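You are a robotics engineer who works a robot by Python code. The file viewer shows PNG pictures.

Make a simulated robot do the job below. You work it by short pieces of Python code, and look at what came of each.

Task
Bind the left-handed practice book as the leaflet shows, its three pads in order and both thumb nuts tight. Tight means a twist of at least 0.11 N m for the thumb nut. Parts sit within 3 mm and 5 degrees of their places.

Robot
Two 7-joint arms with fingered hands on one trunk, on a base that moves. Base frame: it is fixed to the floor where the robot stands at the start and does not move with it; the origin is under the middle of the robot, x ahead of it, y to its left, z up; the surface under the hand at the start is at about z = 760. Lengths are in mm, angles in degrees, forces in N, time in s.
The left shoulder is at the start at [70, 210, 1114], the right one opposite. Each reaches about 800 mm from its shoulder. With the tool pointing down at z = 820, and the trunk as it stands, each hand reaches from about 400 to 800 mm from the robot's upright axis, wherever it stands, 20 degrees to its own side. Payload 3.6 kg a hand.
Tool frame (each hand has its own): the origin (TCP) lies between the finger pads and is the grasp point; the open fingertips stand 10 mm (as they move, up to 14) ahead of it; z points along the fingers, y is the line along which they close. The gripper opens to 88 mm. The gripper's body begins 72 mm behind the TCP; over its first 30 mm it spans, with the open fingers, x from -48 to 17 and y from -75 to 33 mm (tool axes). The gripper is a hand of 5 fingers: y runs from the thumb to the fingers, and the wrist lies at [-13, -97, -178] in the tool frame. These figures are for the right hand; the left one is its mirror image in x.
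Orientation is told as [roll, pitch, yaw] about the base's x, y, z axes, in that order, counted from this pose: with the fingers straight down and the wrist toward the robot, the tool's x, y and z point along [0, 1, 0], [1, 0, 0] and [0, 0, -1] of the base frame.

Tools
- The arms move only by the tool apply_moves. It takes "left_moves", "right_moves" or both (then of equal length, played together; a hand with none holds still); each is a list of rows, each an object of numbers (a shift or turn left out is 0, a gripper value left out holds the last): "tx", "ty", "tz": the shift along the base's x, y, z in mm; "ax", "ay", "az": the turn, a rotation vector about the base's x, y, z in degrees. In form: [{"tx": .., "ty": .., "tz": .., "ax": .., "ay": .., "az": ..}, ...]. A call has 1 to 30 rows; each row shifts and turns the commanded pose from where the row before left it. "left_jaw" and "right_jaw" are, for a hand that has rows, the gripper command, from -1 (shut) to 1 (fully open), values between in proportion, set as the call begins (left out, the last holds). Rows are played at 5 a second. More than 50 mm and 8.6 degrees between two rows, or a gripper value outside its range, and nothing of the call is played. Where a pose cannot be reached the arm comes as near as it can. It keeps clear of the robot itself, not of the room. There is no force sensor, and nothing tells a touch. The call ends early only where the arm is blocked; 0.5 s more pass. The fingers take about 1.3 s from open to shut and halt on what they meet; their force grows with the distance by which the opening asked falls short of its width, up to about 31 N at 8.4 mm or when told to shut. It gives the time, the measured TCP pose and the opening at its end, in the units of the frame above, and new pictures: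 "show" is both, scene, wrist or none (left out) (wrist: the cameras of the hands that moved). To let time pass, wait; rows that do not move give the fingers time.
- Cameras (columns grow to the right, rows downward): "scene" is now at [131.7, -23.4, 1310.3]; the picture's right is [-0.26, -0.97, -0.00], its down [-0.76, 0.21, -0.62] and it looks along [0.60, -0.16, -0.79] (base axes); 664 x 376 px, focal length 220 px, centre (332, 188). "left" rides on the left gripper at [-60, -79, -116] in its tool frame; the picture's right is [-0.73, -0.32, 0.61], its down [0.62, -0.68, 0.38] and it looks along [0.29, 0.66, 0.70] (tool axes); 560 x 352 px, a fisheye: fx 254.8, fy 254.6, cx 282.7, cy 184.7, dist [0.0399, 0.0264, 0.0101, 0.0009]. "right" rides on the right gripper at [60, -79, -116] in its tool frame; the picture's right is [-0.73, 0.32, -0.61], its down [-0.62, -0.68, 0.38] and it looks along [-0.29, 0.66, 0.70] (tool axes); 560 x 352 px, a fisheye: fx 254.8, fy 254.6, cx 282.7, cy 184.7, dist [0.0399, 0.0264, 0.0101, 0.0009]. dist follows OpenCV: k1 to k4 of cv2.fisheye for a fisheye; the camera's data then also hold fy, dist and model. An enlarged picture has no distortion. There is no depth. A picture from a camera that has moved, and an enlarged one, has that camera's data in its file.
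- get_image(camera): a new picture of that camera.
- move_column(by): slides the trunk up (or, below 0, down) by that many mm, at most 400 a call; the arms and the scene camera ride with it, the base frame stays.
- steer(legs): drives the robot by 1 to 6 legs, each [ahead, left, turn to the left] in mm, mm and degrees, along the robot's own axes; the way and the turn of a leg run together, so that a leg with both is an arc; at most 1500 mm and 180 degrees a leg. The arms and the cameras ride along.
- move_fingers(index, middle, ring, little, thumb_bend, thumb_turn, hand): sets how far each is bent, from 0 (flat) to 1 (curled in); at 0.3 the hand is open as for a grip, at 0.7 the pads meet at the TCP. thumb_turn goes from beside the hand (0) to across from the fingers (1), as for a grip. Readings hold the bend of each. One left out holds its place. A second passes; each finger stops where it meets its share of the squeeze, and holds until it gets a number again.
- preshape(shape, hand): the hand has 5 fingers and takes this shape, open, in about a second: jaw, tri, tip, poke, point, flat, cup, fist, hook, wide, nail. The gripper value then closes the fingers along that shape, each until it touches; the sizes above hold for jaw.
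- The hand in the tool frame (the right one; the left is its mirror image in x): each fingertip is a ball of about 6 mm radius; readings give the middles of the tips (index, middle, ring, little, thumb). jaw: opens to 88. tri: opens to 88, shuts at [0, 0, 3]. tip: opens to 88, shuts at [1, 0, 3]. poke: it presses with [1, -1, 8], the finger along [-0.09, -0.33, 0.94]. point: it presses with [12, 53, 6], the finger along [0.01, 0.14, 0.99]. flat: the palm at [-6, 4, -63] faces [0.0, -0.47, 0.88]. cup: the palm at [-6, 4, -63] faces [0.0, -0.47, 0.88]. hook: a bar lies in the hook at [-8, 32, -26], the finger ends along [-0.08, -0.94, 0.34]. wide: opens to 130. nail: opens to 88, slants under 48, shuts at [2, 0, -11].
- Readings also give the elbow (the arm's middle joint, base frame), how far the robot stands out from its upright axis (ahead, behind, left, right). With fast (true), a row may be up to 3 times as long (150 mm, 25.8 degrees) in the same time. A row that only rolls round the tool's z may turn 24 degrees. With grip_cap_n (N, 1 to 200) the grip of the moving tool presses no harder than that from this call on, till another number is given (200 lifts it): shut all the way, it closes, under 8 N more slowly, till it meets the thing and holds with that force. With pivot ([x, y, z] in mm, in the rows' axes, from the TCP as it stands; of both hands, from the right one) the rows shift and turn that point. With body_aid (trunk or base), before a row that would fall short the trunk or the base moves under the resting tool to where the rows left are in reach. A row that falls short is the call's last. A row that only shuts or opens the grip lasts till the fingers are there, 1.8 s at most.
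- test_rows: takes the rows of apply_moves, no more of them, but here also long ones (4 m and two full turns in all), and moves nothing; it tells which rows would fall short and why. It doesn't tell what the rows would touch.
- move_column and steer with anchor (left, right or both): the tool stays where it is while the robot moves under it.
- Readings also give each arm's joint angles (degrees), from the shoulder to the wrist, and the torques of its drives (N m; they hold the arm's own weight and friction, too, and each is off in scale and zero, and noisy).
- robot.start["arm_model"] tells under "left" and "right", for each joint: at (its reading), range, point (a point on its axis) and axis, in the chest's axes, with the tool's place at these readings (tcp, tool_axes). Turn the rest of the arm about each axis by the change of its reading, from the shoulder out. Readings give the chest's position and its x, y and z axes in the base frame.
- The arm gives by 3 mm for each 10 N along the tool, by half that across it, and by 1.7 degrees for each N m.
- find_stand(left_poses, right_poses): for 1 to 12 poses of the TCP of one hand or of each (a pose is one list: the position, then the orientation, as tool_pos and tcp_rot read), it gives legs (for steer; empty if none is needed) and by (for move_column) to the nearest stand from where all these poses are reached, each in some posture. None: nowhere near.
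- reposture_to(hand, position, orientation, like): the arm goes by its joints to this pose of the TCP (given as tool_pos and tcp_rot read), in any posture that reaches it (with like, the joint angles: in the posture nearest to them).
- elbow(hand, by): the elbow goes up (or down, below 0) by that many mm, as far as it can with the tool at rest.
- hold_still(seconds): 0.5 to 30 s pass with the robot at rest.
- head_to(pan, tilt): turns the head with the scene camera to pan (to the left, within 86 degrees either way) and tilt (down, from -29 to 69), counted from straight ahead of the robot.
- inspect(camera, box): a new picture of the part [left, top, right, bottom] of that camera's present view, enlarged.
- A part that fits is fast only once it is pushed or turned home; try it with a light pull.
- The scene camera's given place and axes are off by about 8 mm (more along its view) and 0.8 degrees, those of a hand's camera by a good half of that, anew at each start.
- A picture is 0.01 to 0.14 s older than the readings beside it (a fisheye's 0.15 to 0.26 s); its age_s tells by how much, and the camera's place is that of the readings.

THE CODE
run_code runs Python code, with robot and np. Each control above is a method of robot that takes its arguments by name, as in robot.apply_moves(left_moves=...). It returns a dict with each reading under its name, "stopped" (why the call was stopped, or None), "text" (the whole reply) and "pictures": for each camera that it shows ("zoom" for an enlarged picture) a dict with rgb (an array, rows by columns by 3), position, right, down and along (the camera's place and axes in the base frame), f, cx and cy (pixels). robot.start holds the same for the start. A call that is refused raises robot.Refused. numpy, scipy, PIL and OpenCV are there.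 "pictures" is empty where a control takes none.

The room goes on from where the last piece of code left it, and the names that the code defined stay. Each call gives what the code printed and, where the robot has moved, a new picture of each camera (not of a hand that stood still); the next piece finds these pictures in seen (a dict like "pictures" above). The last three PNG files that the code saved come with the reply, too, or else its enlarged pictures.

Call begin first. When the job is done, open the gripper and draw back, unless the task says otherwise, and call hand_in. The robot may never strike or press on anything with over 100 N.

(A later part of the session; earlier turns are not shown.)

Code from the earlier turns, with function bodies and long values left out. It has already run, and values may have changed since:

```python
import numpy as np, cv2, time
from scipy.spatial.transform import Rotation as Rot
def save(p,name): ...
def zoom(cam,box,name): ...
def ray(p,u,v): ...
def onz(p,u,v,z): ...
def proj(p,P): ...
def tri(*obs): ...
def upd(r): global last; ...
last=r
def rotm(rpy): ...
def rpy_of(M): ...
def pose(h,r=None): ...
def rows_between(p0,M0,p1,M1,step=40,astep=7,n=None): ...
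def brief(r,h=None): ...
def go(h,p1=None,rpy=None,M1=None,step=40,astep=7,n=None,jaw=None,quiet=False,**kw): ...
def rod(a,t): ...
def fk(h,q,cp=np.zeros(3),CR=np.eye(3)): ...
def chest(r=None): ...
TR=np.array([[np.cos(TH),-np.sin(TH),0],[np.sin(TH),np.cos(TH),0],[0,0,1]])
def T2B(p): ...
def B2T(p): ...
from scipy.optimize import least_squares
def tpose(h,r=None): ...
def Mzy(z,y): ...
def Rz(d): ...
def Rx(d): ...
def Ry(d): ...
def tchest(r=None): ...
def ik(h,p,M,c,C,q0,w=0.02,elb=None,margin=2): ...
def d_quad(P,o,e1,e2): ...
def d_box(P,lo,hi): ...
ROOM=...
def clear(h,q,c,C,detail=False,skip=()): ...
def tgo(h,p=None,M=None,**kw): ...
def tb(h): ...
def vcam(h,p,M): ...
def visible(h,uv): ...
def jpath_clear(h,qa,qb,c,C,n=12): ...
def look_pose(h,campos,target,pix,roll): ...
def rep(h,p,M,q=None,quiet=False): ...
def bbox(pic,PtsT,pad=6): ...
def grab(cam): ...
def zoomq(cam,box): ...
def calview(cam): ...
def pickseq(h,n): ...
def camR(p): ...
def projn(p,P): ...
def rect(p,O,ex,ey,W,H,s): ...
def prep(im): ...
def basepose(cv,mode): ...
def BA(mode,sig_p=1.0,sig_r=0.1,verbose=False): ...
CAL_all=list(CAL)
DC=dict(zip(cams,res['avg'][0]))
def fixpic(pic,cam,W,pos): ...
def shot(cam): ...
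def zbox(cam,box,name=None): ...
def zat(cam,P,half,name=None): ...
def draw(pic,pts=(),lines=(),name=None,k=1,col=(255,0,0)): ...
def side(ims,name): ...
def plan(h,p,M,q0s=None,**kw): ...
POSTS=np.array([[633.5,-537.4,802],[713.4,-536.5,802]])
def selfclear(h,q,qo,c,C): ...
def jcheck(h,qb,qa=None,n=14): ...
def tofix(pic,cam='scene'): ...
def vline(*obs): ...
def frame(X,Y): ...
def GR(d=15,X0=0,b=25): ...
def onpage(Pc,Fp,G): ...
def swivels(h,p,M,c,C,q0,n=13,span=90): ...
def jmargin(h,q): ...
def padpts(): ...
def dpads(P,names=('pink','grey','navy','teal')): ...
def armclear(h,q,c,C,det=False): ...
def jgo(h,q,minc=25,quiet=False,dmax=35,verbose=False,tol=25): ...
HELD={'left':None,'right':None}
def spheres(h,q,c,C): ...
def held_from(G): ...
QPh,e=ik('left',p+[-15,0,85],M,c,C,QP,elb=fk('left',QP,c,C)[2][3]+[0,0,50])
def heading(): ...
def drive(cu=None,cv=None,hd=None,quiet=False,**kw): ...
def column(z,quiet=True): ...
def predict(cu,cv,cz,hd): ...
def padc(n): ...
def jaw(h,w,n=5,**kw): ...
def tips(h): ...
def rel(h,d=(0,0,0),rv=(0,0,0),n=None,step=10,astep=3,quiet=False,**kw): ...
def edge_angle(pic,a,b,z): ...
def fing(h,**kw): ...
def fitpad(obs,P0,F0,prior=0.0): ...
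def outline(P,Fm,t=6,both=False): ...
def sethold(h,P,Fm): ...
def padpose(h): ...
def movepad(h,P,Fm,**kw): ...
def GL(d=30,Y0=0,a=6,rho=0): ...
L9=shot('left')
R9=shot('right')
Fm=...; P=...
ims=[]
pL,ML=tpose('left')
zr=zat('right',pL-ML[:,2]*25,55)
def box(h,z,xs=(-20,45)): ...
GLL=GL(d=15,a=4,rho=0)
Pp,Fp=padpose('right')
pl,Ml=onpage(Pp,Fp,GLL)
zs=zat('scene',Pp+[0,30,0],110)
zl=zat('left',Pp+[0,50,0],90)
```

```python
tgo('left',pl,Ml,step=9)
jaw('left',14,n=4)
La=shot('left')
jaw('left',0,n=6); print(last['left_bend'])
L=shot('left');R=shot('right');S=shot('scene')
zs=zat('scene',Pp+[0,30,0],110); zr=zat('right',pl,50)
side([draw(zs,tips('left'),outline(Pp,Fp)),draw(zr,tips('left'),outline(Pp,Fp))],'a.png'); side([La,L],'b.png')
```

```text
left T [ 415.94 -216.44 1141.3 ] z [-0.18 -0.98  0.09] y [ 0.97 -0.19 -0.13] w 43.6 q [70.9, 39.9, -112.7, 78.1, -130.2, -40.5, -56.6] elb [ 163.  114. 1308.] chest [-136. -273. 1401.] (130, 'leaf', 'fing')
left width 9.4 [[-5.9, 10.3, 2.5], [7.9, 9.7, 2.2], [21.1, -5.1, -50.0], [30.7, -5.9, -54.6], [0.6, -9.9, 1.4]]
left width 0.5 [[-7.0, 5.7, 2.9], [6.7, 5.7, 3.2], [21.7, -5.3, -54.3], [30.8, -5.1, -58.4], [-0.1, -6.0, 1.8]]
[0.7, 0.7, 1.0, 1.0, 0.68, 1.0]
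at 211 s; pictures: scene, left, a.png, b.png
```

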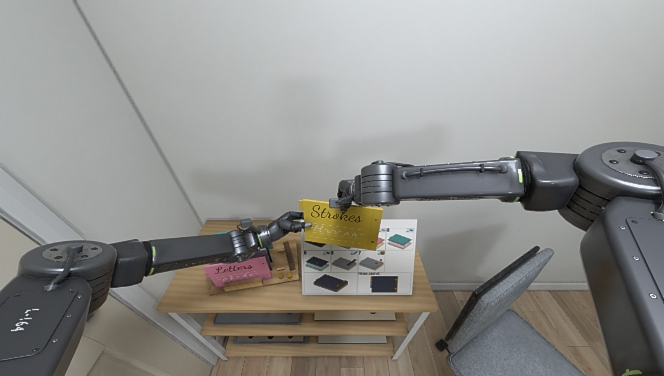

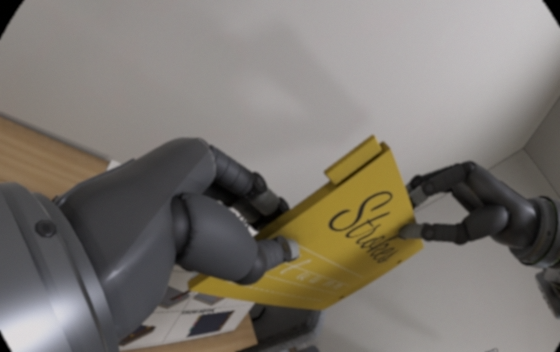

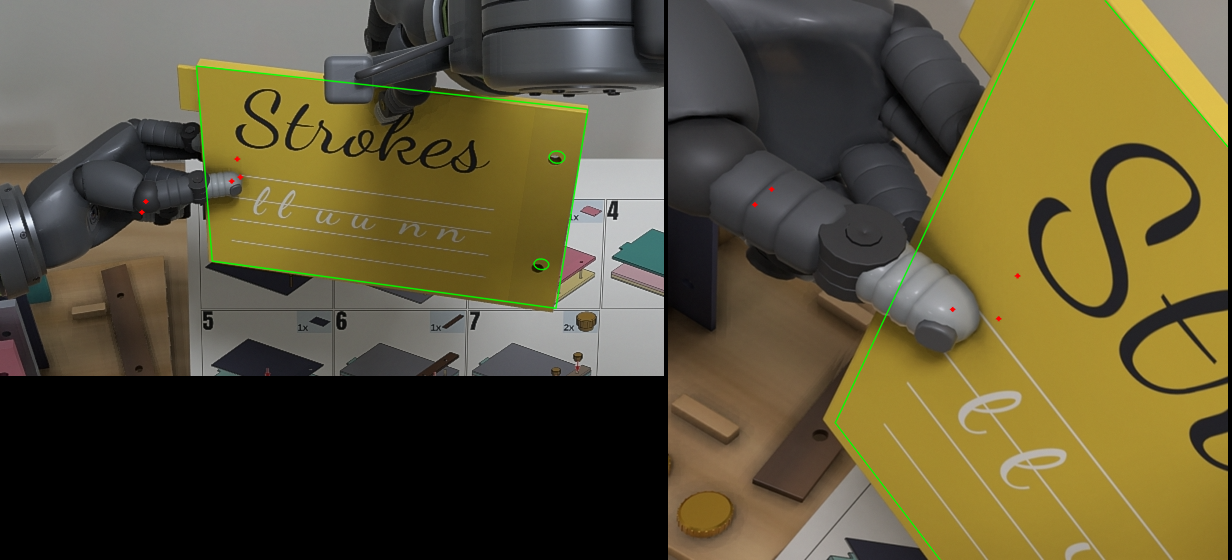

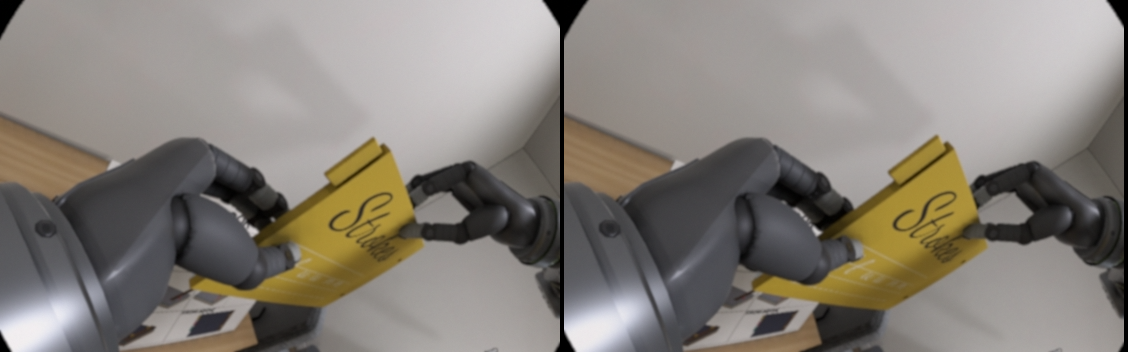

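```python
sethold('left',Pp,Fp); HELD['right']=None
tq0=np.array(last['left_joint torques'])
jaw('right',36,n=6)
L1=shot('left'); upd(robot.hold_still(seconds=2)); L2=shot('left'); S=shot('scene'); R=shot('right')
print(last['left_fingertips'],tq0,last['left_joint torques'])
zs=zat('scene',Pp+[0,30,0],110)
side([draw(zs,tips('left'),outline(Pp,Fp)),R],'a.png'); side([L1,L2],'b.png')
```

```text
in hand: centre [ 3.19  0.97 89.69] X [ 0.07 -0.    1.  ] Z [ 0. -1. -0.]
right width 35.6 [[5.6, 24.4, 4.6], [-9.0, 23.5, 2.5], [-23.8, 25.4, 0.3], [-36.4, 26.6, -9.7], [-0.7, -24.4, 3.2]]
[[-7.0, 5.7, 2.9], [6.7, 5.7, 3.2], [20.3, -4.8, -54.9], [31.1, -3.8, -60.0], [-0.1, -6.0, 1.8]] [17.14  2.03  6.81  0.37  0.02 -0.76 -0.11] [18.24, 1.57, 7.99, 0.68, 0.47, -1.21, 0.01]
at 215 s; pictures: scene, right, a.png, b.png
```

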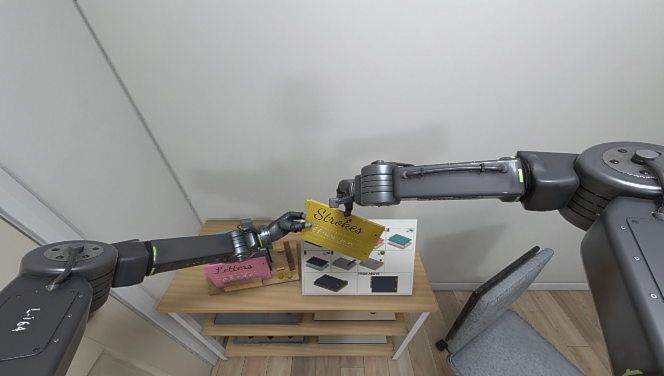

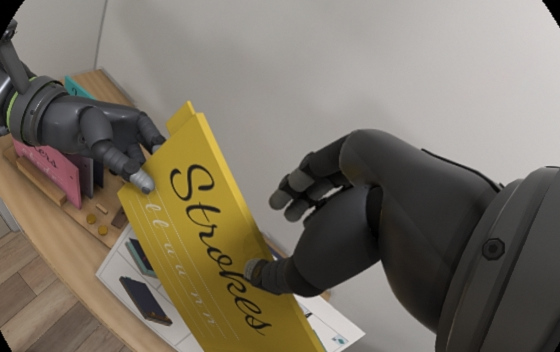

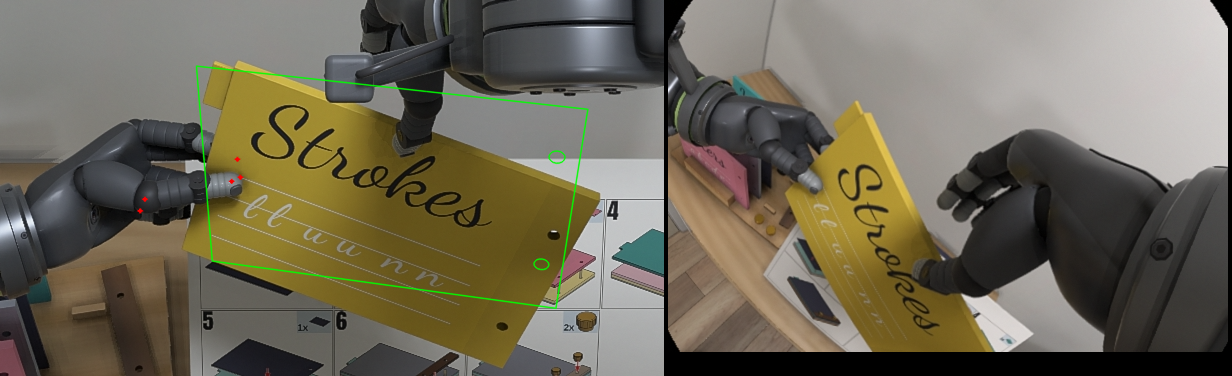

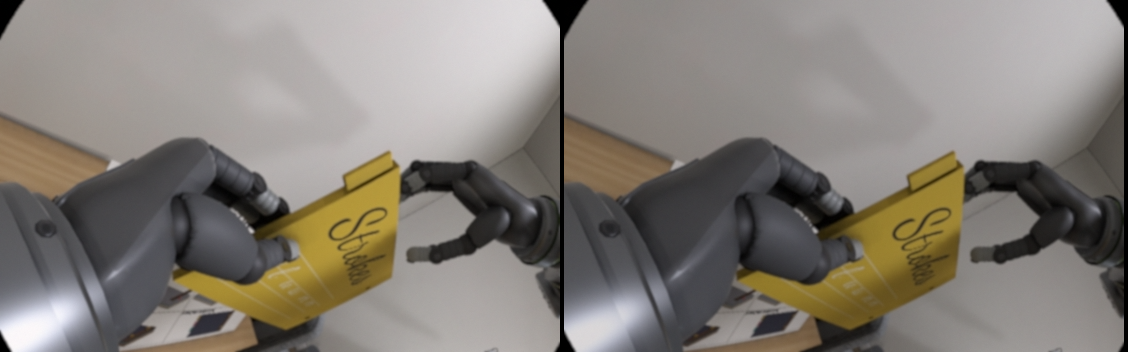

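```python
P,Fm=fitpad([(zs,(-105,74,3),(236,67)),(zs,(-105,-74,3),(184,246)),(zs,(105,-74,3),(503,367)),(zs,(93,40,3),(553,235)),(zs,(93,-40,3),(502,326)),(zs,(105,74,3),(598,199)),
  (R,(-105,74,3),(195,115)),(R,(-105,-74,3),(118,194)),(L2,(-105,74,3),(398,168)),(L2,(105,-74,3),(288,330)),(L2,(105,74,3),(391,276))],Pp,Fp)
sethold('left',P,Fm); print(P,Fm)
rel('right',[0,-120,60],step=25)
pL,ML=tpose('left'); ims=[draw(shot('left'),[],outline(*padpose('left')))]
for k in range(2):
    pL,ML=tpose('left')
    rel('left',[10,0,25],-ML[:,2]*25,astep=4)
    ims.append(draw(shot('left'),[],outline(*padpose('left')))); print(last['left_fingertips'])
side(ims,'a.png')
```

```text
resid [1.3 2.  0.8 1.2 1.5 1.2 1.1 0.6 1.5 2.7 1.5]
in hand: centre [26.07 -3.05 86.01] X [ 0.33 -0.04  0.94] Z [-0.02 -1.   -0.03]
[ 394.25 -301.96 1123.35] [[-0.25  0.09 -0.96]
 [-0.94 -0.27  0.22]
 [-0.24  0.96  0.15]]
right T [ 404.82 -428.48 1269.8 ] z [ 0.09  0.13 -0.99] y [0.97 0.2  0.11] w 35.4 q [111.0, 54.9, -109.0, 116.3, 65.5, -52.4, 63.0] elb [ 117. -717. 1464.] chest [-138. -273. 1399.] (273, 'leaf', 'fing')
left T [ 425.92 -216.24 1168.8 ] z [-0.18 -0.98  0.09] y [ 0.82 -0.2  -0.54] w 0.0 q [89.9, 37.9, -130.1, 83.3, -132.8, -33.6, -23.8] elb [ 183.  107. 1379.] chest [-138. -273. 1399.] (150, 'leaf', 'hand')
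[[-8.1, 6.1, 3.9], [7.5, 5.5, 3.3], [20.9, -4.1, -55.6], [31.1, -3.8, -60.0], [-0.1, -6.0, 1.8]]
left T [ 434.55 -217.77 1192.5 ] z [-0.17 -0.98  0.08] y [ 0.51 -0.16 -0.84] w 0.1 q [105.3, 28.0, -147.9, 79.9, -139.9, -41.7, 15.3] elb [ 200.   66. 1448.] chest [-136. -274. 1397.] (168, 'leaf', 'hand')
[[-7.5, 4.8, 2.9], [7.6, 6.2, 3.7], [20.9, -4.1, -55.6], [31.1, -3.8, -60.0], [-0.1, -8.0, 2.1]]
at 221 s; pictures: scene, right, left, a.png
```

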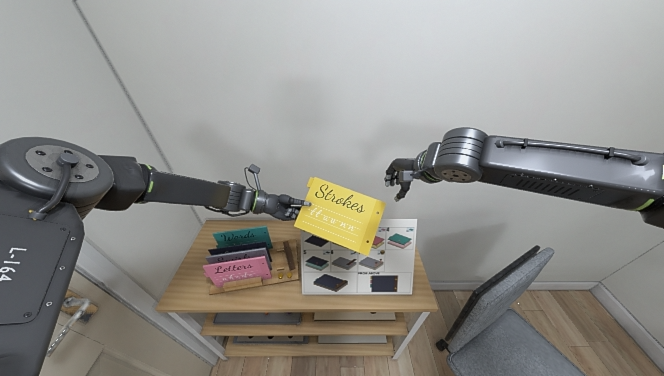

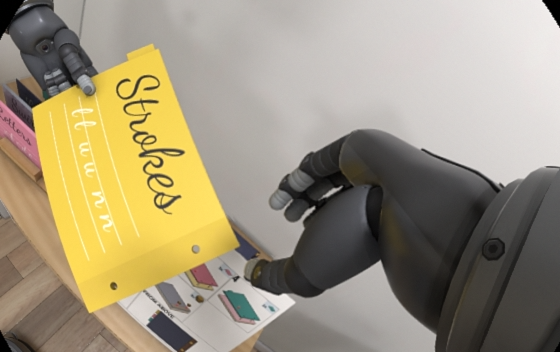

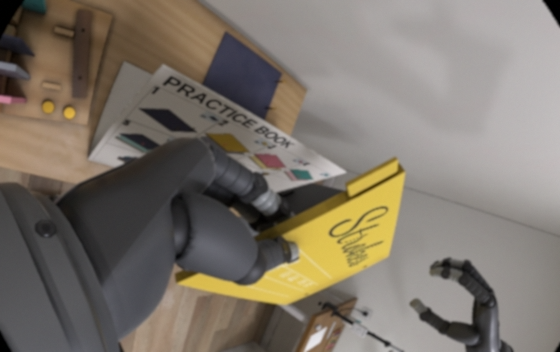

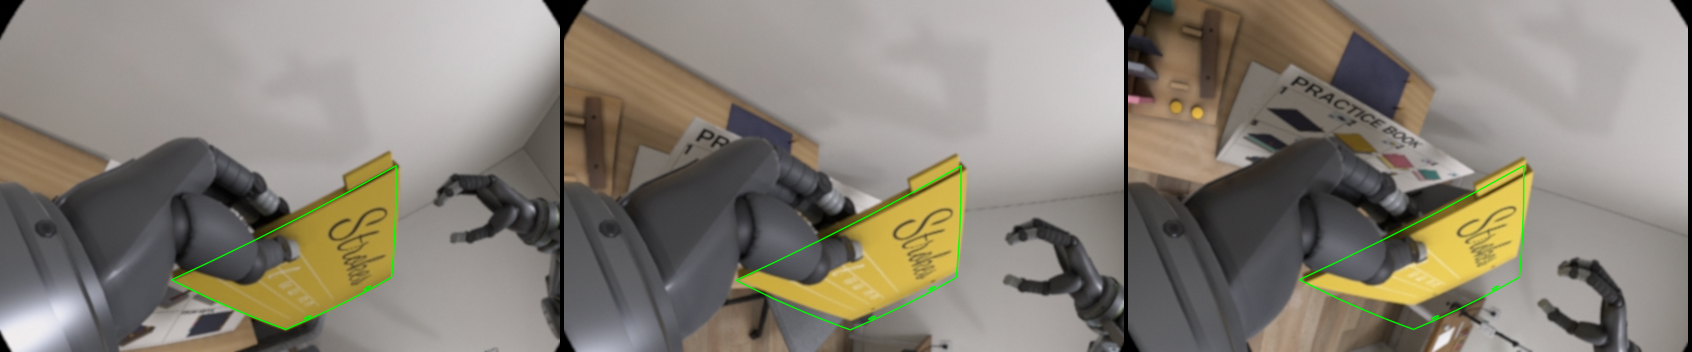

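```python
L=shot('left');R=shot('right');S=shot('scene'); Pp,Fp=padpose('left'); zs=zat('scene',Pp,110,'a.png')
c,C=tchest(); qa=np.array(last['left_joint angles'])
for t in np.linspace(0,1,7):
    qq=qa+(QPh-qa)*t; p,M,_,_=fk('left',qq,c,C); print((p-c).round(),M[:,2],M[:,1],selfclear('left',qq,last['right_joint angles'],c,C),clear('left',qq,c,C))
P,Fm=fitpad([(R,(-105,74,3),(159,50)),(R,(-105,-74,3),(33,108)),(R,(105,-74,3),(89,311)),(R,(105,74,3),(238,246)),(R,(93,40,3),(195,249)),(R,(93,-40,3),(113,286)),
 (L,(-105,74,3),(404,173)),(L,(105,-74,3),(286,305)),(L,(105,74,3),(389,256)),(L,(-105,-74,3),(177,281))],Pp,Fp)
sethold('left',P,Fm)
```

```text
[ 570.   58. -204.] [-0.17 -0.98  0.08] [ 0.51 -0.16 -0.84] (39, 129) (168, 'leaf', 'hand')
[ 625.   65. -178.] [ 0.09 -0.98  0.15] [ 0.61 -0.06 -0.79] (54, 131) (166, 'leaf', 'hand')
[ 666.   87. -170.] [ 0.33 -0.93  0.15] [ 0.6   0.08 -0.79] (100, 133) (164, 'wall', 'pad')
[ 686.  109. -177.] [ 0.51 -0.86  0.1 ] [ 0.49  0.19 -0.85] (142, 135) (107, 'wall', 'pad')
[ 685.  119. -191.] [ 0.59 -0.8   0.01] [ 0.32  0.22 -0.92] (159, 137) (88, 'wall', 'pad')
[ 667.  110. -199.] [ 0.59 -0.8  -0.05] [ 0.13  0.16 -0.98] (134, 139) (105, 'wall', 'pad')
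[ 640.   84. -188.] [ 0.53 -0.85 -0.02] [-0.02  0.01 -1.  ] (67, 141) (144, 'wall', 'pad')
resid [1.3 0.7 1.8 1.5 0.8 0.5 1.6 1.2 0.5 0.8]
in hand: centre [20.26  8.61 87.1 ] X [0.28 0.11 0.95] Z [ 0.07 -0.99  0.09]
at 221 s; pictures: a.png
```

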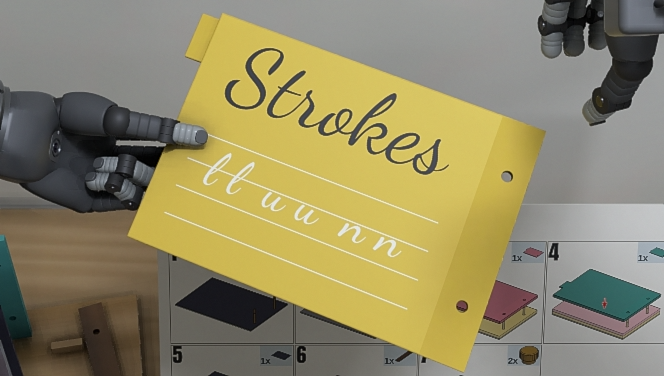

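```python
rel('right',[-30,-70,0],step=25)
r=jgo('left',QPh,verbose=True,dmax=22)
print(last['left_fingertips'])
L=shot('left');R=shot('right');S=shot('scene'); Pp,Fp=padpose('left'); zs=zat('scene',Pp,110)
side([draw(zs,tips('left'),outline(Pp,Fp)),draw(L,[],outline(Pp,Fp))],'a.png'); save(zs,'b.png'); print(Pp,Fp)
```

```text
right T [ 373.78 -498.71 1270.6 ] z [ 0.09  0.13 -0.99] y [0.97 0.2  0.12] w 35.4 q [112.2, 69.6, -109.9, 121.8, 68.5, -51.1, 51.9] elb [  55. -761. 1448.] chest [-137. -274. 1407.] (288, 'leaf', 'fing')
[ 104.   30. -144.   80. -120.  -32.    2.] -> [ 104.   31. -143.   81. -122.  -31.    3.] 1.1 s
[ 104.   31. -142.   81.  -99.  -22.  -12.] -> [ 104.   32. -140.   82. -100.  -20.  -12.] 1.9 s
[ 105.   32. -139.   82.  -77.  -12.  -27.] -> [ 104.   34. -136.   83.  -77.  -10.  -29.] 1.8 s
[ 105.   33. -137.   83.  -56.   -2.  -41.] -> [ 106.   33. -137.   84.  -59.   -3.  -37.] 1.2 s
[ 106.   34. -135.   84.  -34.    7.  -55.] -> [ 107.   34. -136.   85.  -33.    7.  -55.] 1.9 s
[ 106.   35. -132.   85.  -13.   17.  -69.] -> [ 105.   36. -130.   86.  -19.   17.  -63.] 1.1 s
left T [ 502.87 -190.04 1218.7 ] z [ 0.53 -0.85 -0.02] y [-0.02  0.01 -1.  ] w 0.0 q [105.0, 36.5, -129.9, 86.1, -19.4, 17.3, -63.4] elb [ 183.  104. 1456.] chest [-137. -274. 1406.] (138, 'wall', 'pad')
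[[-7.5, 4.8, 2.9], [7.5, 6.1, 4.5], [20.9, -4.1, -55.6], [31.1, -3.8, -60.0], [-0.9, -7.8, 1.8]]
[ 531.33 -274.69 1208.93] [[ 0.26  0.97  0.02]
 [-0.96  0.26 -0.12]
 [-0.12  0.02  0.99]]
at 231 s; pictures: scene, right, left, a.png, b.png
```

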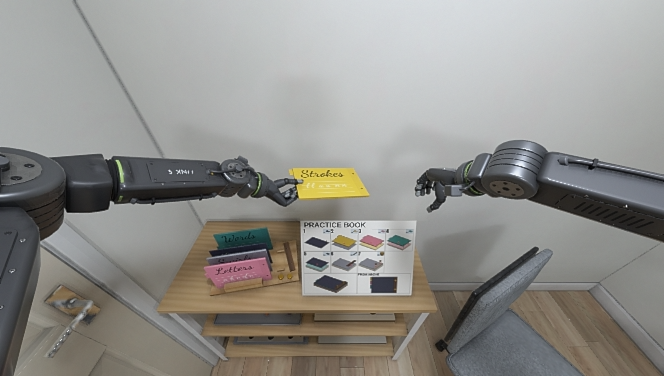

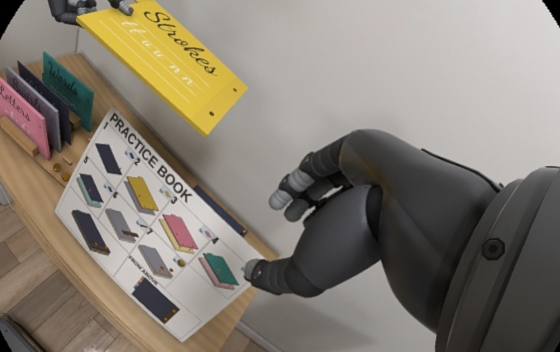

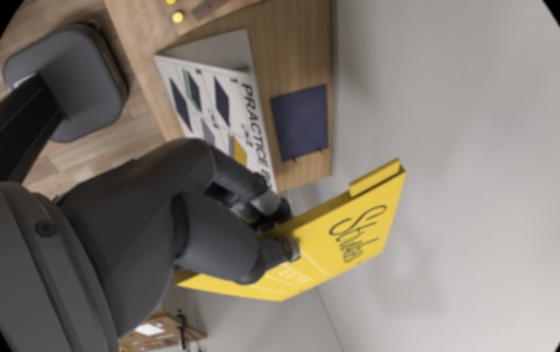

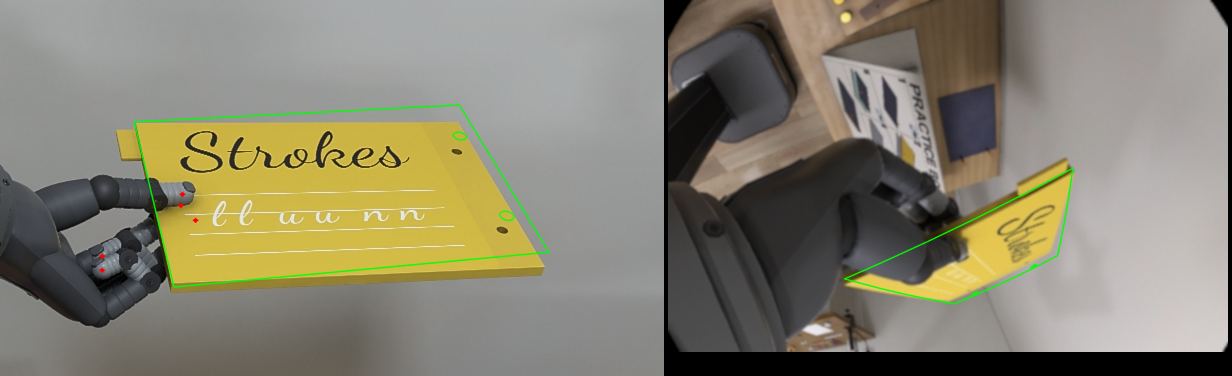

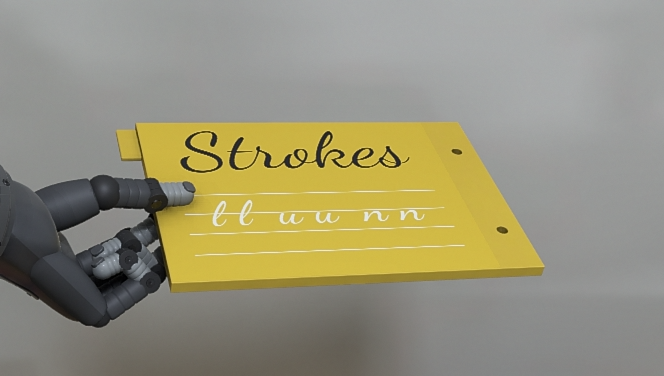

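```python
P,Fm=fitpad([(zs,(-105,74,3),(135,123)),(zs,(-105,-74,3),(170,283)),(zs,(105,-74,3),(544,266)),(zs,(105,74,3),(458,122)),(zs,(93,40,3),(457,152)),(zs,(93,-40,3),(502,230)),
 (R,(105,-74,3),(207,133)),(R,(105,74,3),(247,87)),(R,(93,40,3),(234,91)),(R,(93,-40,3),(211,114)),(R,(-105,-74,3),(77,15)),
 (L,(-105,74,3),(405,172)),(L,(105,-74,3),(280,301)),(L,(105,74,3),(385,252)),(L,(-105,-74,3),(178,284))],Pp,Fp)
sethold('left',P,Fm)
upd(robot.hold_still(seconds=3)); L2=shot('left')
print('creep px',np.abs(L2['rgb'].astype(int)-L['rgb']).mean(), cv2.phaseCorrelate(L['rgb'][200:320,300:420,2].astype(np.float32),L2['rgb'][200:320,300:420,2].astype(np.float32)))
def padat(posts,zhole,tilt,t=6,off=(0,0)):
    """pose of a plate whose holes stand over the posts, its underside at the holes at zhole, tab end raised by tilt"""
    Y=posts[1]-posts[0];Y[2]=0;Y/=np.linalg.norm(Y);X=np.array([Y[1],-Y[0],0.])
    Fm=frame(X*np.cos(np.radians(tilt))-np.array([0,0,np.sin(np.radians(tilt))]),Y)
    Hc=posts.mean(0)+X*off[0]+Y*off[1];Hc[2]=zhole
    return Hc-Fm@np.array([93,0,-t/2]),Fm
def toolfor(h,P,Fm):
    pc,Fh=HELD[h]; M=Fm@Fh.T; return P-M@pc,M
pl,Ml=toolfor('left',*padat(POSTS,785,8)); print(pl,Ml[:,2],Ml[:,1],pl+Ml@[13,-97,-178])
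PN=('pink','grey','navy','teal')
def scan_left(pl,Ml,stands):
  for hd,cv,cz in stands:
    cu=328-(125*np.cos(np.radians(hd))+140*abs(np.sin(np.radians(hd)))+100); c=np.array([cu,cv,cz]);C=Rz(hd); best=None
    for q in swivels('left',pl,Ml,c,C,[88,33,-123,74,-16,12,-73],n=9,span=32):
        S_=[s for s in spheres('left',q,c,C) if s[0] in('upper','elbow','fore','wrist')];P_=np.array([s[1] for s in S_]);r_=np.array([s[2] for s in S_])
        sc_=min((d_quad(P_,*ROOM['leaf'])-r_).min(),(dpads(P_,PN)-r_).min())
        if best is None or sc_>best[0]: best=(sc_,armclear('left',q,c,C,True),q.round(),fk('left',q,c,C)[2][3].round())
    print(hd,round(cu),cv,cz,best[1:] if best else None)
scan_left(pl,Ml,[(-30,-100,1080),(-30,-50,1080),(-30,-100,1020),(-30,-50,1140),(-40,-50,1080),(-40,0,1080),(-20,-100,1080)])
```

```text
resid [1.2 0.9 0.5 0.3 0.7 0.4 1.  3.5 3.3 1.8 2.  1.7 1.8 4.5 3. ]
in hand: centre [22.18 11.61 84.36] X [0.3  0.16 0.94] Z [ 0.06 -0.99  0.15]
creep px 3.9345068993506493 ((0.48771879033221666, -0.7109358725279833), 0.9355904122193655)
[ 667.12 -357.99  810.68] [ 0.31 -0.95  0.02] [-0.01 -0.02 -1.  ] [ 600.08 -190.98  904.89]
-30 50 -100 1080 (array([ 22.,  23.,  53., 263.]), array([  83.,   36., -112.,   83.,   61.,  -11., -149.]), array([ 519.,   57., 1037.]))
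-30 50 -50 1080 (array([ 21.,  23.,  53., 227.]), array([  84.,   26., -115.,   73.,   67.,  -10., -150.]), array([ 517.,   56., 1038.]))
-30 50 -100 1020 (array([ 24.,  20.,  53., 259.]), array([  96.,   37., -120.,   88.,   68.,  -11., -147.]), array([ 522.,   61., 1031.]))
-30 50 -50 1140 (array([ 16.,  21.,  53., 227.]), array([  71.,   24., -104.,   64.,   75.,   -9., -170.]), array([ 501.,   49., 1040.]))
-40 42 -50 1080 (array([ 25.,  23.,  53., 258.]), array([  83.,   43., -113.,   84.,   46.,  -12., -132.]), array([ 536.,   60., 1041.]))
-40 42 0 1080 (array([ 24.,  25.,  53., 208.]), array([  84.,   33., -115.,   74.,   53.,  -10., -134.]), array([ 530.,   58., 1042.]))
-20 63 -100 1080 (array([ 15.,  27.,  53., 251.]), array([  86.,   19., -119.,   74.,  -97.,    6.,   15.]), array([ 504.,   45., 1048.]))
at 234 s; pictures: scene
```

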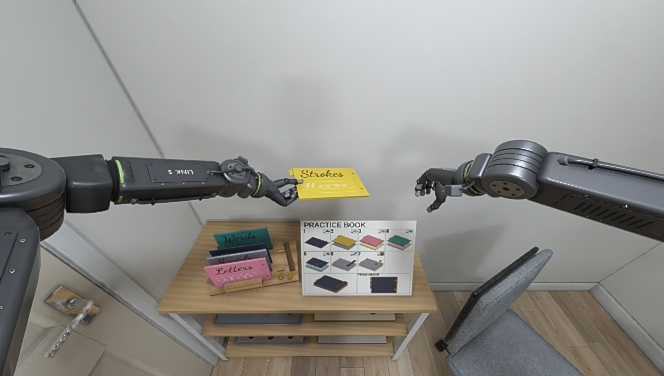

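```python
z7=tofix(CAL_all[7]['pic']); d=DC['scene']; Wm=camR(CAL_all[7]['pic'])@Rot.from_rotvec(d[3:],degrees=True).as_matrix()@camR(CAL_all[7]['pic']).T
z7z=fixpic(CAL_all[7]['z'],'scene',Wm,TR@z7['position'])
def zfix(i):
    cv=CAL_all[i]; p,R_=basepose(cv,'avg'); d=DC[cv['cam']]; R2=R_@Rot.from_rotvec(d[3:],degrees=True).as_matrix()
    return fixpic(cv['z'],cv['cam'],R2@camR(cv['pic']).T,p+R_@d[:3])
z3=zfix(3)
print('TL',tri((z7z,55,40),(z3,537,152)),'BL',tri((z7z,54,362),(z3,302,96)),'BR',tri((z7z,517,360),(z3,48,392)),'TR',tri((z7z,626,38),(zfix(0),543,342)))
hd,cv,cz=-35,-70,1080
cu=328-(125*np.cos(np.radians(hd))+140*abs(np.sin(np.radians(hd)))+100); cB=np.array([cu,cv,cz]);CB=Rz(hd); print(cB)
pl,Ml=toolfor('left',*padat(POSTS,808,3))
Q=swivels('left',pl,Ml,cB,CB,[88,33,-123,74,-16,12,-73],n=13,span=24)
for q in Q: print(q.round(),armclear('left',q,cB,CB,True),fk('left',q,cB,CB)[2][3].round())
```

```text
TL (array([ 531.38, -167.87, 1025.8 ]), [0.72, 0.72]) BL (array([ 383.21, -166.71,  765.05]), [1.32, 1.32]) BR (array([ 380.65, -588.39,  762.62]), [0.59, 0.59]) TR (array([ 531.02, -588.79, 1023.89]), [0.03, 0.03])
[  45.31  -70.   1080.  ]
[  68.   42.  -91.   83.   60.  -15. -159.] [ 37.  -5.  53. 237.] [516.  83. 988.]
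[  72.   42.  -96.   83.   57.  -13. -154.] [ 36.   1.  53. 240.] [519.  80. 999.]
[  75.   41. -101.   83.   52.  -11. -146.] [ 35.   5.  53. 244.] [ 522.   76. 1011.]
[  78.   41. -107.   83.   44.   -9. -135.] [ 33.  10.  53. 248.] [ 525.   72. 1022.]
[  82.   40. -112.   83.   31.   -7. -118.] [ 31.  15.  53. 254.] [ 527.   66. 1033.]
[  85.   39. -117.   83.   10.   -6.  -94.] [ 29.  20.  53. 259.] [ 528.   61. 1044.]
[  88.   38. -121.   83.  -12.   -6.  -69.] [ 27.  25.  53. 262.] [ 529.   55. 1054.]
[  90.   36. -126.   83.  -31.   -7.  -47.] [ 25.  31.  53. 262.] [ 530.   48. 1064.]
[  93.   35. -131.   83.  -44.   -8.  -31.] [ 22.  37.  53. 262.] [ 530.   41. 1074.]
[  95.   33. -135.   83.  -52.  -11.  -20.] [ 20.  43.  53. 262.] [ 529.   32. 1083.]
[  97.   31. -139.   83.  -57.  -13.  -12.] [ 17.  49.  53. 262.] [ 528.   24. 1092.]
[  99.   29. -143.   83.  -60.  -15.   -6.] [ 14.  54.  53. 262.] [ 526.   15. 1100.]
[ 100.   28. -145.   83.  -61.  -16.   -3.] [ 11.  57.  53. 262.] [ 525.   11. 1104.]
at 234 s; pictures: none, as the robot has not moved
```

```python
ROOM['leaf']=(np.array([382,-589,760.]),np.array([0,422,0.]),np.array([151,0,266.]))
def clearall(h,q,c,C,names=None):
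    S_=spheres(h,q,c,C);P_=np.array([s[1] for s in S_]);r_=np.array([s[2] for s in S_]);out={}
    for k,D in (('leaf',d_quad(P_,*ROOM['leaf'])-r_),('pads',dpads(P_,names or PN)-r_),('wall',ROOM['wall']-P_[:,0]-r_),('lwall',ROOM['lwall']-P_[:,1]-r_)):
        out[k]=(round(float(D.min())),S_[int(D.argmin())][0])
    return out
hd,cv,cz=-33,-90,1080
cu=328-(125*np.cos(np.radians(hd))+140*abs(np.sin(np.radians(hd)))+100); cB=np.array([cu,cv,cz]);CB=Rz(hd); print(cB)
pl,Ml=toolfor('left',*padat(POSTS,808,3))
qf,e=ik('left',pl,Ml,cB,CB,[90,37,-125,83,-25,-6,-55],w=0.002,elb=np.array([525,40,1068.])); print(qf.round(),e,clearall('left',qf,cB,CB))
for dz in (300,250,200,150,120,90,60,30,0):
    print(dz,[(dv,du,min(v[0] for k,v in clearall('left',qf,cB+[du,dv,dz],CB).items() if k in('leaf','pads'))) for dv,du in ((0,0),(0,-10),(25,-10),(50,-10),(80,-10))])
for cp,pix,roll in (((520,-520,1150),(110,250),0),((520,-520,1150),(110,250),25),((520,-520,1150),(110,250),-25),((510,-600,1130),(110,250),10),((520,-600,1130),(150,250),10)):
    pR,MR=look_pose('right',np.array(cp,float),[672,-530,790],pix,roll)
    q,e=ik('right',pR,MR,cB,CB,[100,50,-100,80,70,-55,30],margin=6); print(cp,roll,pR.round(),MR[:,2],q.round(),round(e,1),clearall('right',q,cB,CB),selfclear('right',q,qf,cB,CB))
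```

```text
[  46.92  -90.   1080.  ]
[  92.   36. -128.   84.  -44.   -7.  -34.] 0.0014881887034354465 {'leaf': (44, 'fore'), 'pads': (35, 'fore'), 'wall': (18, 'pad'), 'lwall': (276, 'upper')}
300 [(0, 0, 99), (0, -10, 92), (25, -10, 92), (50, -10, 92), (80, -10, 92)]
250 [(0, 0, 66), (0, -10, 57), (25, -10, 57), (50, -10, 57), (80, -10, 57)]
200 [(0, 0, 49), (0, -10, 39), (25, -10, 39), (50, -10, 39), (80, -10, 39)]
150 [(0, 0, 22), (0, -10, 13), (25, -10, 14), (50, -10, 23), (80, -10, 34)]
120 [(0, 0, 11), (0, -10, 1), (25, -10, 10), (50, -10, 20), (80, -10, 39)]
90 [(0, 0, 11), (0, -10, 2), (25, -10, 14), (50, -10, 29), (80, -10, 47)]
60 [(0, 0, 20), (0, -10, 12), (25, -10, 26), (50, -10, 40), (80, -10, 32)]
30 [(0, 0, 32), (0, -10, 25), (25, -10, 38), (50, -10, 27), (80, -10, 8)]
0 [(0, 0, 35), (0, -10, 32), (25, -10, 22), (50, -10, 8), (80, -10, -11)]
(520, -520, 1150) 0 [ 623. -592. 1064.] [ 0.25 -0.1  -0.96] [100.  15. -81.  37.  91. -53. -12.] 0.0 {'leaf': (63, 'fing'), 'pads': (473, 'upper'), 'wall': (112, 'fing'), 'lwall': (629, 'upper')} (237, 93)
(520, -520, 1150) 25 [ 591. -612. 1051.] [ 0.23 -0.03 -0.97] [103.  24. -91.  55.  78. -54.  30.] 0.0 {'leaf': (32, 'fing'), 'pads': (487, 'upper'), 'wall': (147, 'fing'), 'lwall': (629, 'upper')} (228, 112)
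(520, -520, 1150) -25 [ 645. -560. 1072.] [ 0.29 -0.16 -0.94] [101.   2. -71.  14. 100. -60. -53.] 6.0 {'leaf': (85, 'fing'), 'pads': (439, 'elbow'), 'wall': (86, 'fing'), 'lwall': (629, 'upper')} (243, 65)
(510, -600, 1130) 10 [ 613. -654. 1031.] [ 0.28  0.13 -0.95] [ 96.  11. -69.  14. 101. -54. -28.] 10.2 {'leaf': (65, 'fing'), 'pads': (462, 'upper'), 'wall': (129, 'fing'), 'lwall': (629, 'upper')} (220, 87)
(520, -600, 1130) 10 [ 616. -636. 1017.] [ 0.18  0.25 -0.95] [ 95.  11. -69.  14. 103. -59. -26.] 21.8 {'leaf': (48, 'fing'), 'pads': (459, 'upper'), 'wall': (132, 'fing'), 'lwall': (629, 'upper')} (199, 86)
at 234 s; pictures: none, as the robot has not moved
```

```python
pR,MR=look_pose('right',np.array([520,-520,1150.]),[672,-530,790],(110,250),10)
QVIEW,e=ik('right',pR,MR,cB,CB,[100,50,-100,80,70,-55,30],margin=6); print(QVIEW.round(),e)
drive(hd=-33,quiet=True)
r=jgo('left',qf,verbose=True,dmax=25)
print(jcheck('right',QVIEW))
r=jgo('right',QVIEW,verbose=True)
upd(robot.preshape(shape='tri',hand='right'))
c,C=tchest()
print(clearall('left',last['left_joint angles'],cB+[-8,70,c[2]-cB[2]],CB),clearall('left',last['left_joint angles'],cB,CB),fk('left',last['left_joint angles'],cB,CB)[0],pl)
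```

```text
[101.  19. -86.  45.  86. -52.   6.] 0.02963386616412035
[  98.   36. -129.   85.  -31.    5.  -49.] -> [ 100.   36. -131.   86.  -24.    4.  -55.] 1.1 s
[  92.   36. -128.   84.  -44.   -7.  -34.] -> [  93.   36. -130.   85.  -44.   -8.  -34.] 1.1 s
left T [ 477.46 -547.66 1145.  ] z [ 0.3  -0.95  0.1 ] y [-0.02 -0.1  -0.99] w 0.0 q [92.8, 36.0, -129.5, 85.2, -43.7, -7.7, -33.5] elb [ 340. -147. 1400.] chest [-139. -276. 1406.] (109, 'leaf', 'hand')
((317, 'wall', 'fing'), array([226, 102]))
[ 109.   53. -102.   96.   75.  -52.   36.] -> [ 112.   52. -105.   97.   76.  -51.   37.] 2.1 s
[105.  36. -94.  71.  80. -52.  21.] -> [106.  36. -95.  72.  81. -51.  22.] 1.4 s
[101.  19. -86.  45.  86. -52.   6.] -> [102.  20. -87.  47.  86. -52.   7.] 1.3 s
right T [ 420.   -793.62 1384.8 ] z [ 0.23 -0.08 -0.97] y [ 0.95 -0.19  0.24] w 35.4 q [102.1, 19.7, -87.2, 46.6, 86.5, -52.1, 6.7] elb [   2. -713. 1471.] chest [-138. -276. 1406.] (318, 'wall', 'fing')
{'leaf': (118, 'hand'), 'pads': (265, 'hand'), 'wall': (29, 'pad'), 'lwall': (205, 'elbow')} {'leaf': (42, 'fore'), 'pads': (38, 'fore'), 'wall': (21, 'pad'), 'lwall': (275, 'elbow')} [ 664.88 -354.01  822.68] [ 667.1  -356.43  817.98]
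at 244 s; pictures: scene, right, left
```

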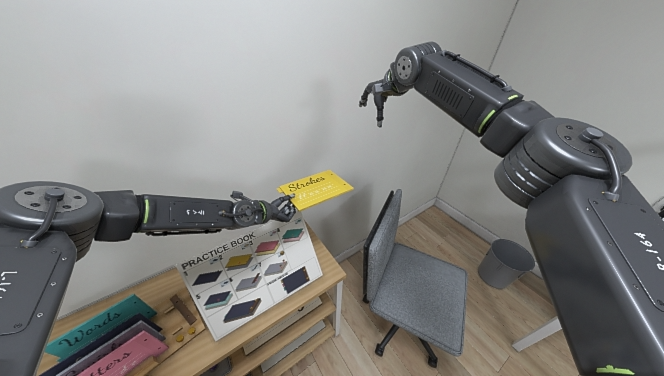

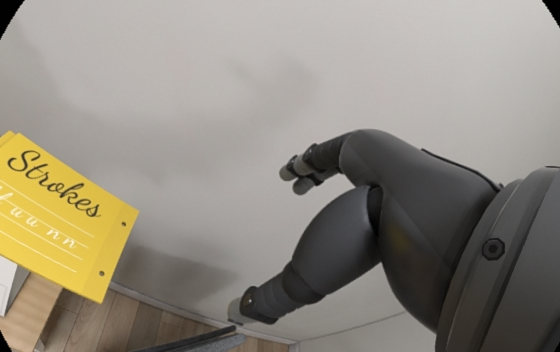

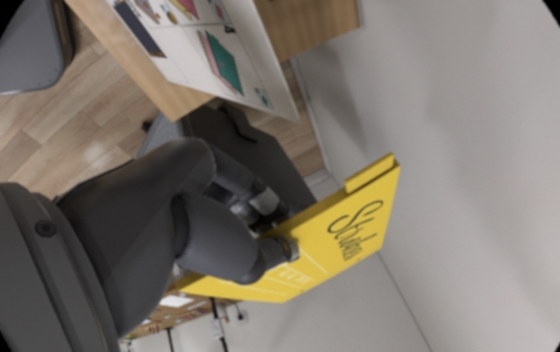

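```python
lib5='''
from scipy.ndimage import map_coordinates,gaussian_filter
def chroma(pic):
    if '_ch' not in pic:
        im=gaussian_filter(pic['rgb'].astype(np.float32),(0.8,0.8,0))+12; s=im.sum(2,keepdims=True)
        pic['_ch']=np.concatenate([im/s*6,np.log(s)*0.25],2)
    return pic['_ch']
def platesamples(pic,P,Fm,t,tab=None):
    o=(np.array(pic['position'])-P)@Fm; S=[]
    for nrm,half,L in (((1,0),105,74),((-1,0),105,74),((0,1),74,105),((0,-1),74,105)):
        n=np.array([*nrm,0.]);tv=np.array([-nrm[1],nrm[0],0.]); z=-t/2 if o@n>half else t/2
        if o[2]<0: z=-z
        for s in np.linspace(-L+5,L-5,int(L/4)):
            X=n*half+tv*s+[0,0,z]
            if nrm==(-1,0) and (abs(X[1])<26 or (tab is not None and abs(X[1]-tab)<29)): continue
            S.append((X,tv,n))
    return S
def refine(pics,P,Fm,t=6,tab=None,ranges=(7,4,2,1.2),holes=(),prior=0.02,pivot=None,quiet=False):
    P=np.array(P,float);P00=P.copy();F00=Fm.copy()
    for rg in ranges:
        obs=[]
        for pic in pics:
            ch=chroma(pic);H,W=ch.shape[:2];S=platesamples(pic,P,Fm,t,tab)
            ins=projn(pic,np.array([P+Fm@[a,b,t/2] for a in np.linspace(-80,95,12) for b in np.linspace(-66,66,9)]))
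            ins=ins[(ins[:,0]>0)&(ins[:,0]<W-1)&(ins[:,1]>0)&(ins[:,1]<H-1)].astype(int)
            if len(ins)<4: continue
            col=np.median(ch[ins[:,1],ins[:,0],:3],0)
            for X,tv,n in S:
                Xw=P+Fm@X; a=projn(pic,Xw); b=projn(pic,Xw+Fm@tv); tt=(b-a)/np.linalg.norm(b-a); nn=np.array([-tt[1],tt[0]])
                if (projn(pic,Xw+Fm@n)-a)@nn<0: nn=-nn
                dist=np.linalg.norm(Xw-pic['position']); k=max(2.5,rg*pic['f']/dist); s=np.arange(-k-3,k+3.01,0.5); pts=a+s[:,None]*nn
                if pts.min()<1 or pts[:,0].max()>W-2 or pts[:,1].max()>H-2: continue
                v=np.array([np.mean([map_coordinates(ch[...,j],[pts[:,1]+e*tt[1],pts[:,0]+e*tt[0]],order=1,mode='nearest') for e in (-1.5,0,1.5)],0) for j in range(4)]).T
                g=np.linalg.norm(v[4:]-v[:-4],axis=1); dc=np.linalg.norm(v[:,:3]-col,axis=1)
                sc=g[4:-4]*(dc[:-12]<0.45*max(0.5,np.linalg.norm(col-2)))*(dc[12:]>dc[:-12]); i=int(sc.argmax())
                if sc[i]<0.06: continue
                i+=4; den=g[i-1]-2*g[i]+g[i+1]; off=0.5*(g[i-1]-g[i+1])/den if den<-1e-9 else 0
                uv=a+(s[i+2]+0.5*np.clip(off,-1,1))*nn; o_,d=ray(pic,*uv); obs.append((X,tv,o_,d,1.0 if pic.get('dist') is None else 0.5))
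        X=np.array([o[0] for o in obs]);TV=np.array([o[1] for o in obs]);OO=np.array([o[2] for o in obs]);DD=np.array([o[3] for o in obs]);WW=np.array([o[4] for o in obs])
        hr=[(ray(pic,*uv),np.array(pp,float)) for pic,pp,uv in holes]
        def un(x): return P00+x[:3],Rot.from_rotvec(x[3:],degrees=True).as_matrix()@F00
        def f(x):
            Pq,Fq=un(x); Xw=Pq+X@Fq.T; N=np.cross(TV@Fq.T,DD); N/=np.linalg.norm(N,axis=1)[:,None]
            r=[WW*((Xw-OO)*N).sum(1),prior*x]
            for (o_,d),pp in hr: w=Pq+Fq@pp-o_; r.append(3*(w-d*(w@d)))
            if pivot is not None: r.append(pivot[2]*(Pq+Fq@pivot[0]-pivot[1]))
            return np.concatenate(r)
        x0=np.r_[P-P00,Rot.from_matrix(Fm@F00.T).as_rotvec(degrees=True)]
        s=least_squares(f,x0,loss='cauchy',f_scale=max(0.4,rg/4)); P,Fm=un(s.x)
    if not quiet: print('refine n',len(obs),'med',np.median(np.abs(s.fun[:len(obs)])).round(2),'moved',s.x.round(1))
    return P,Fm
def padinfo(P,Fm):
    print('pad centre',P,'yaw',round(np.degrees(np.arctan2(Fm[0,0],-Fm[1,0])),2),'tilt',round(-np.degrees(np.arcsin(Fm[2,0])),2),'roll',round(np.degrees(np.arcsin(Fm[2,1])),2))
'''
exec(lib5)
TAB=dict(yellow=50,pink=0,teal=-50,navy=None)
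drive(cB[0]-12,cB[1]+70,quiet=True); tb('left')
upd(robot.head_to(pan=0,tilt=38))
Pp,Fp=padpose('left'); R=shot('right');S=shot('scene');L=shot('left'); zs=zat('scene',Pp,110); zr=zat('right',Pp,120)
P,Fm=refine([zs,zr],Pp,Fp,tab=50,ranges=(12,7,4,2,1.2)); sethold('left',P,Fm); padinfo(P,Fm)
side([draw(zs,[],outline(P,Fm)),draw(zr,[],outline(P,Fm))],'a.png')
```

```text
left T [ 655.54 -285.99 1143.6 ] z [ 0.3  -0.95  0.09] y [-0.02 -0.1  -0.99] w 1.0 q [93.1, 36.1, -129.9, 85.7, -43.5, -8.0, -33.7] elb [ 515.  115. 1403.] chest [  41.  -12. 1406.] (34, 'wall', 'pad')
refine n 129 med 0.09 moved [-0.6  0.7 -0.4  0.4  2.8  1.3]
in hand: centre [22.51 11.92 83.52] X [0.28 0.17 0.95] Z [ 0.01 -0.98  0.17]
pad centre [ 656.56 -375.35 1140.82] yaw 0.78 tilt 3.76 roll -2.94
at 248 s; pictures: scene, right, left, a.png
```

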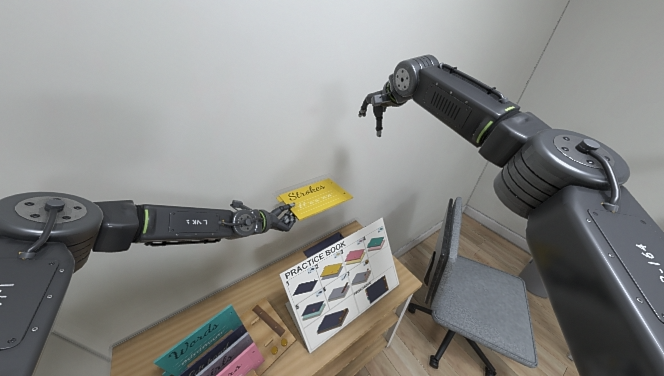

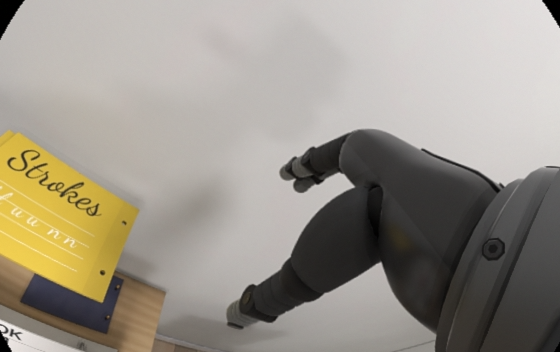

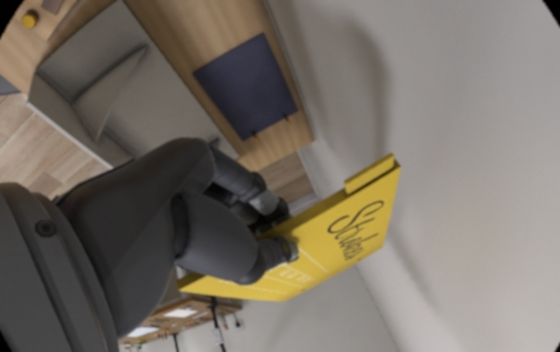

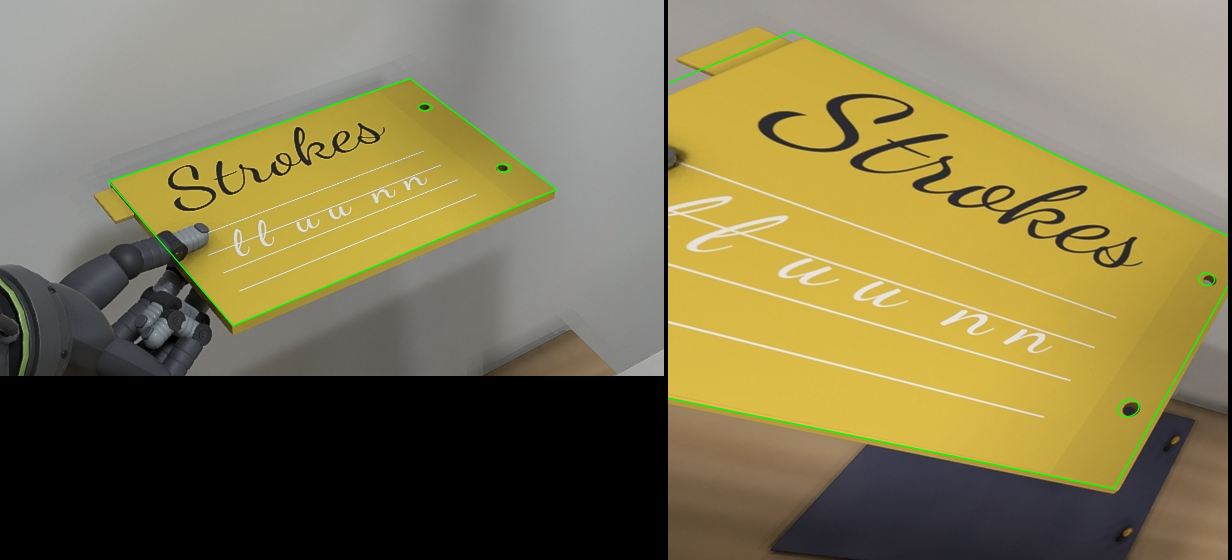

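```python
Pt,Ft=padat(POSTS,808,3.5)
Pp,Fp=padpose('left'); movepad('left',Pp,Ft,astep=1.5)
def colcheck(z,minc=15):
    c,C=tchest(); worst={}
    for zz in np.linspace(c[2],z,12):
        for h in ('left','right'):
            for k,v in clearall(h,last[h+'_joint angles'],np.array([c[0],c[1],zz]),C).items():
                if (h,k) not in worst or v[0]<worst[h,k][0]: worst[h,k]=v
    w={k:v for k,v in worst.items() if v[0]<70}; print('to',z,w)
    if min(v[0] for v in worst.values())<minc: raise Exception('too near')
    column(z)
colcheck(1260); upd(robot.head_to(pan=10,tilt=42)); S=shot('scene'); save(zat('scene',[580,-170,1000],160),'a.png')
colcheck(1175); tb('left'); S=shot('scene'); save(zat('scene',[560,-130,980],160),'b.png')
```

```text
left T [ 653.51 -288.62 1143.5 ] z [ 0.29 -0.95  0.11] y [ 0.03 -0.11 -0.99] w 1.0 q [93.1, 35.6, -130.9, 85.8, -44.1, -10.4, -35.2] elb [ 520.  114. 1401.] chest [  40.  -14. 1406.] (35, 'wall', 'pad')
to 1260 {('left', 'leaf'): (32, 'wrist'), ('left', 'wall'): (35, 'pad')}
to 1175 {('left', 'leaf'): (27, 'wrist'), ('left', 'pads'): (62, 'fore'), ('left', 'wall'): (37, 'pad')}
left T [ 653.27 -287.75  913.6 ] z [ 0.29 -0.95  0.12] y [ 0.03 -0.11 -0.99] w 0.0 q [93.7, 35.2, -132.0, 85.6, -46.6, -10.8, -32.0] elb [ 515.  110. 1176.] chest [  38.  -12. 1176.] (35, 'wall', 'pad')
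at 254 s; pictures: scene, right, left, a.png, b.png
```

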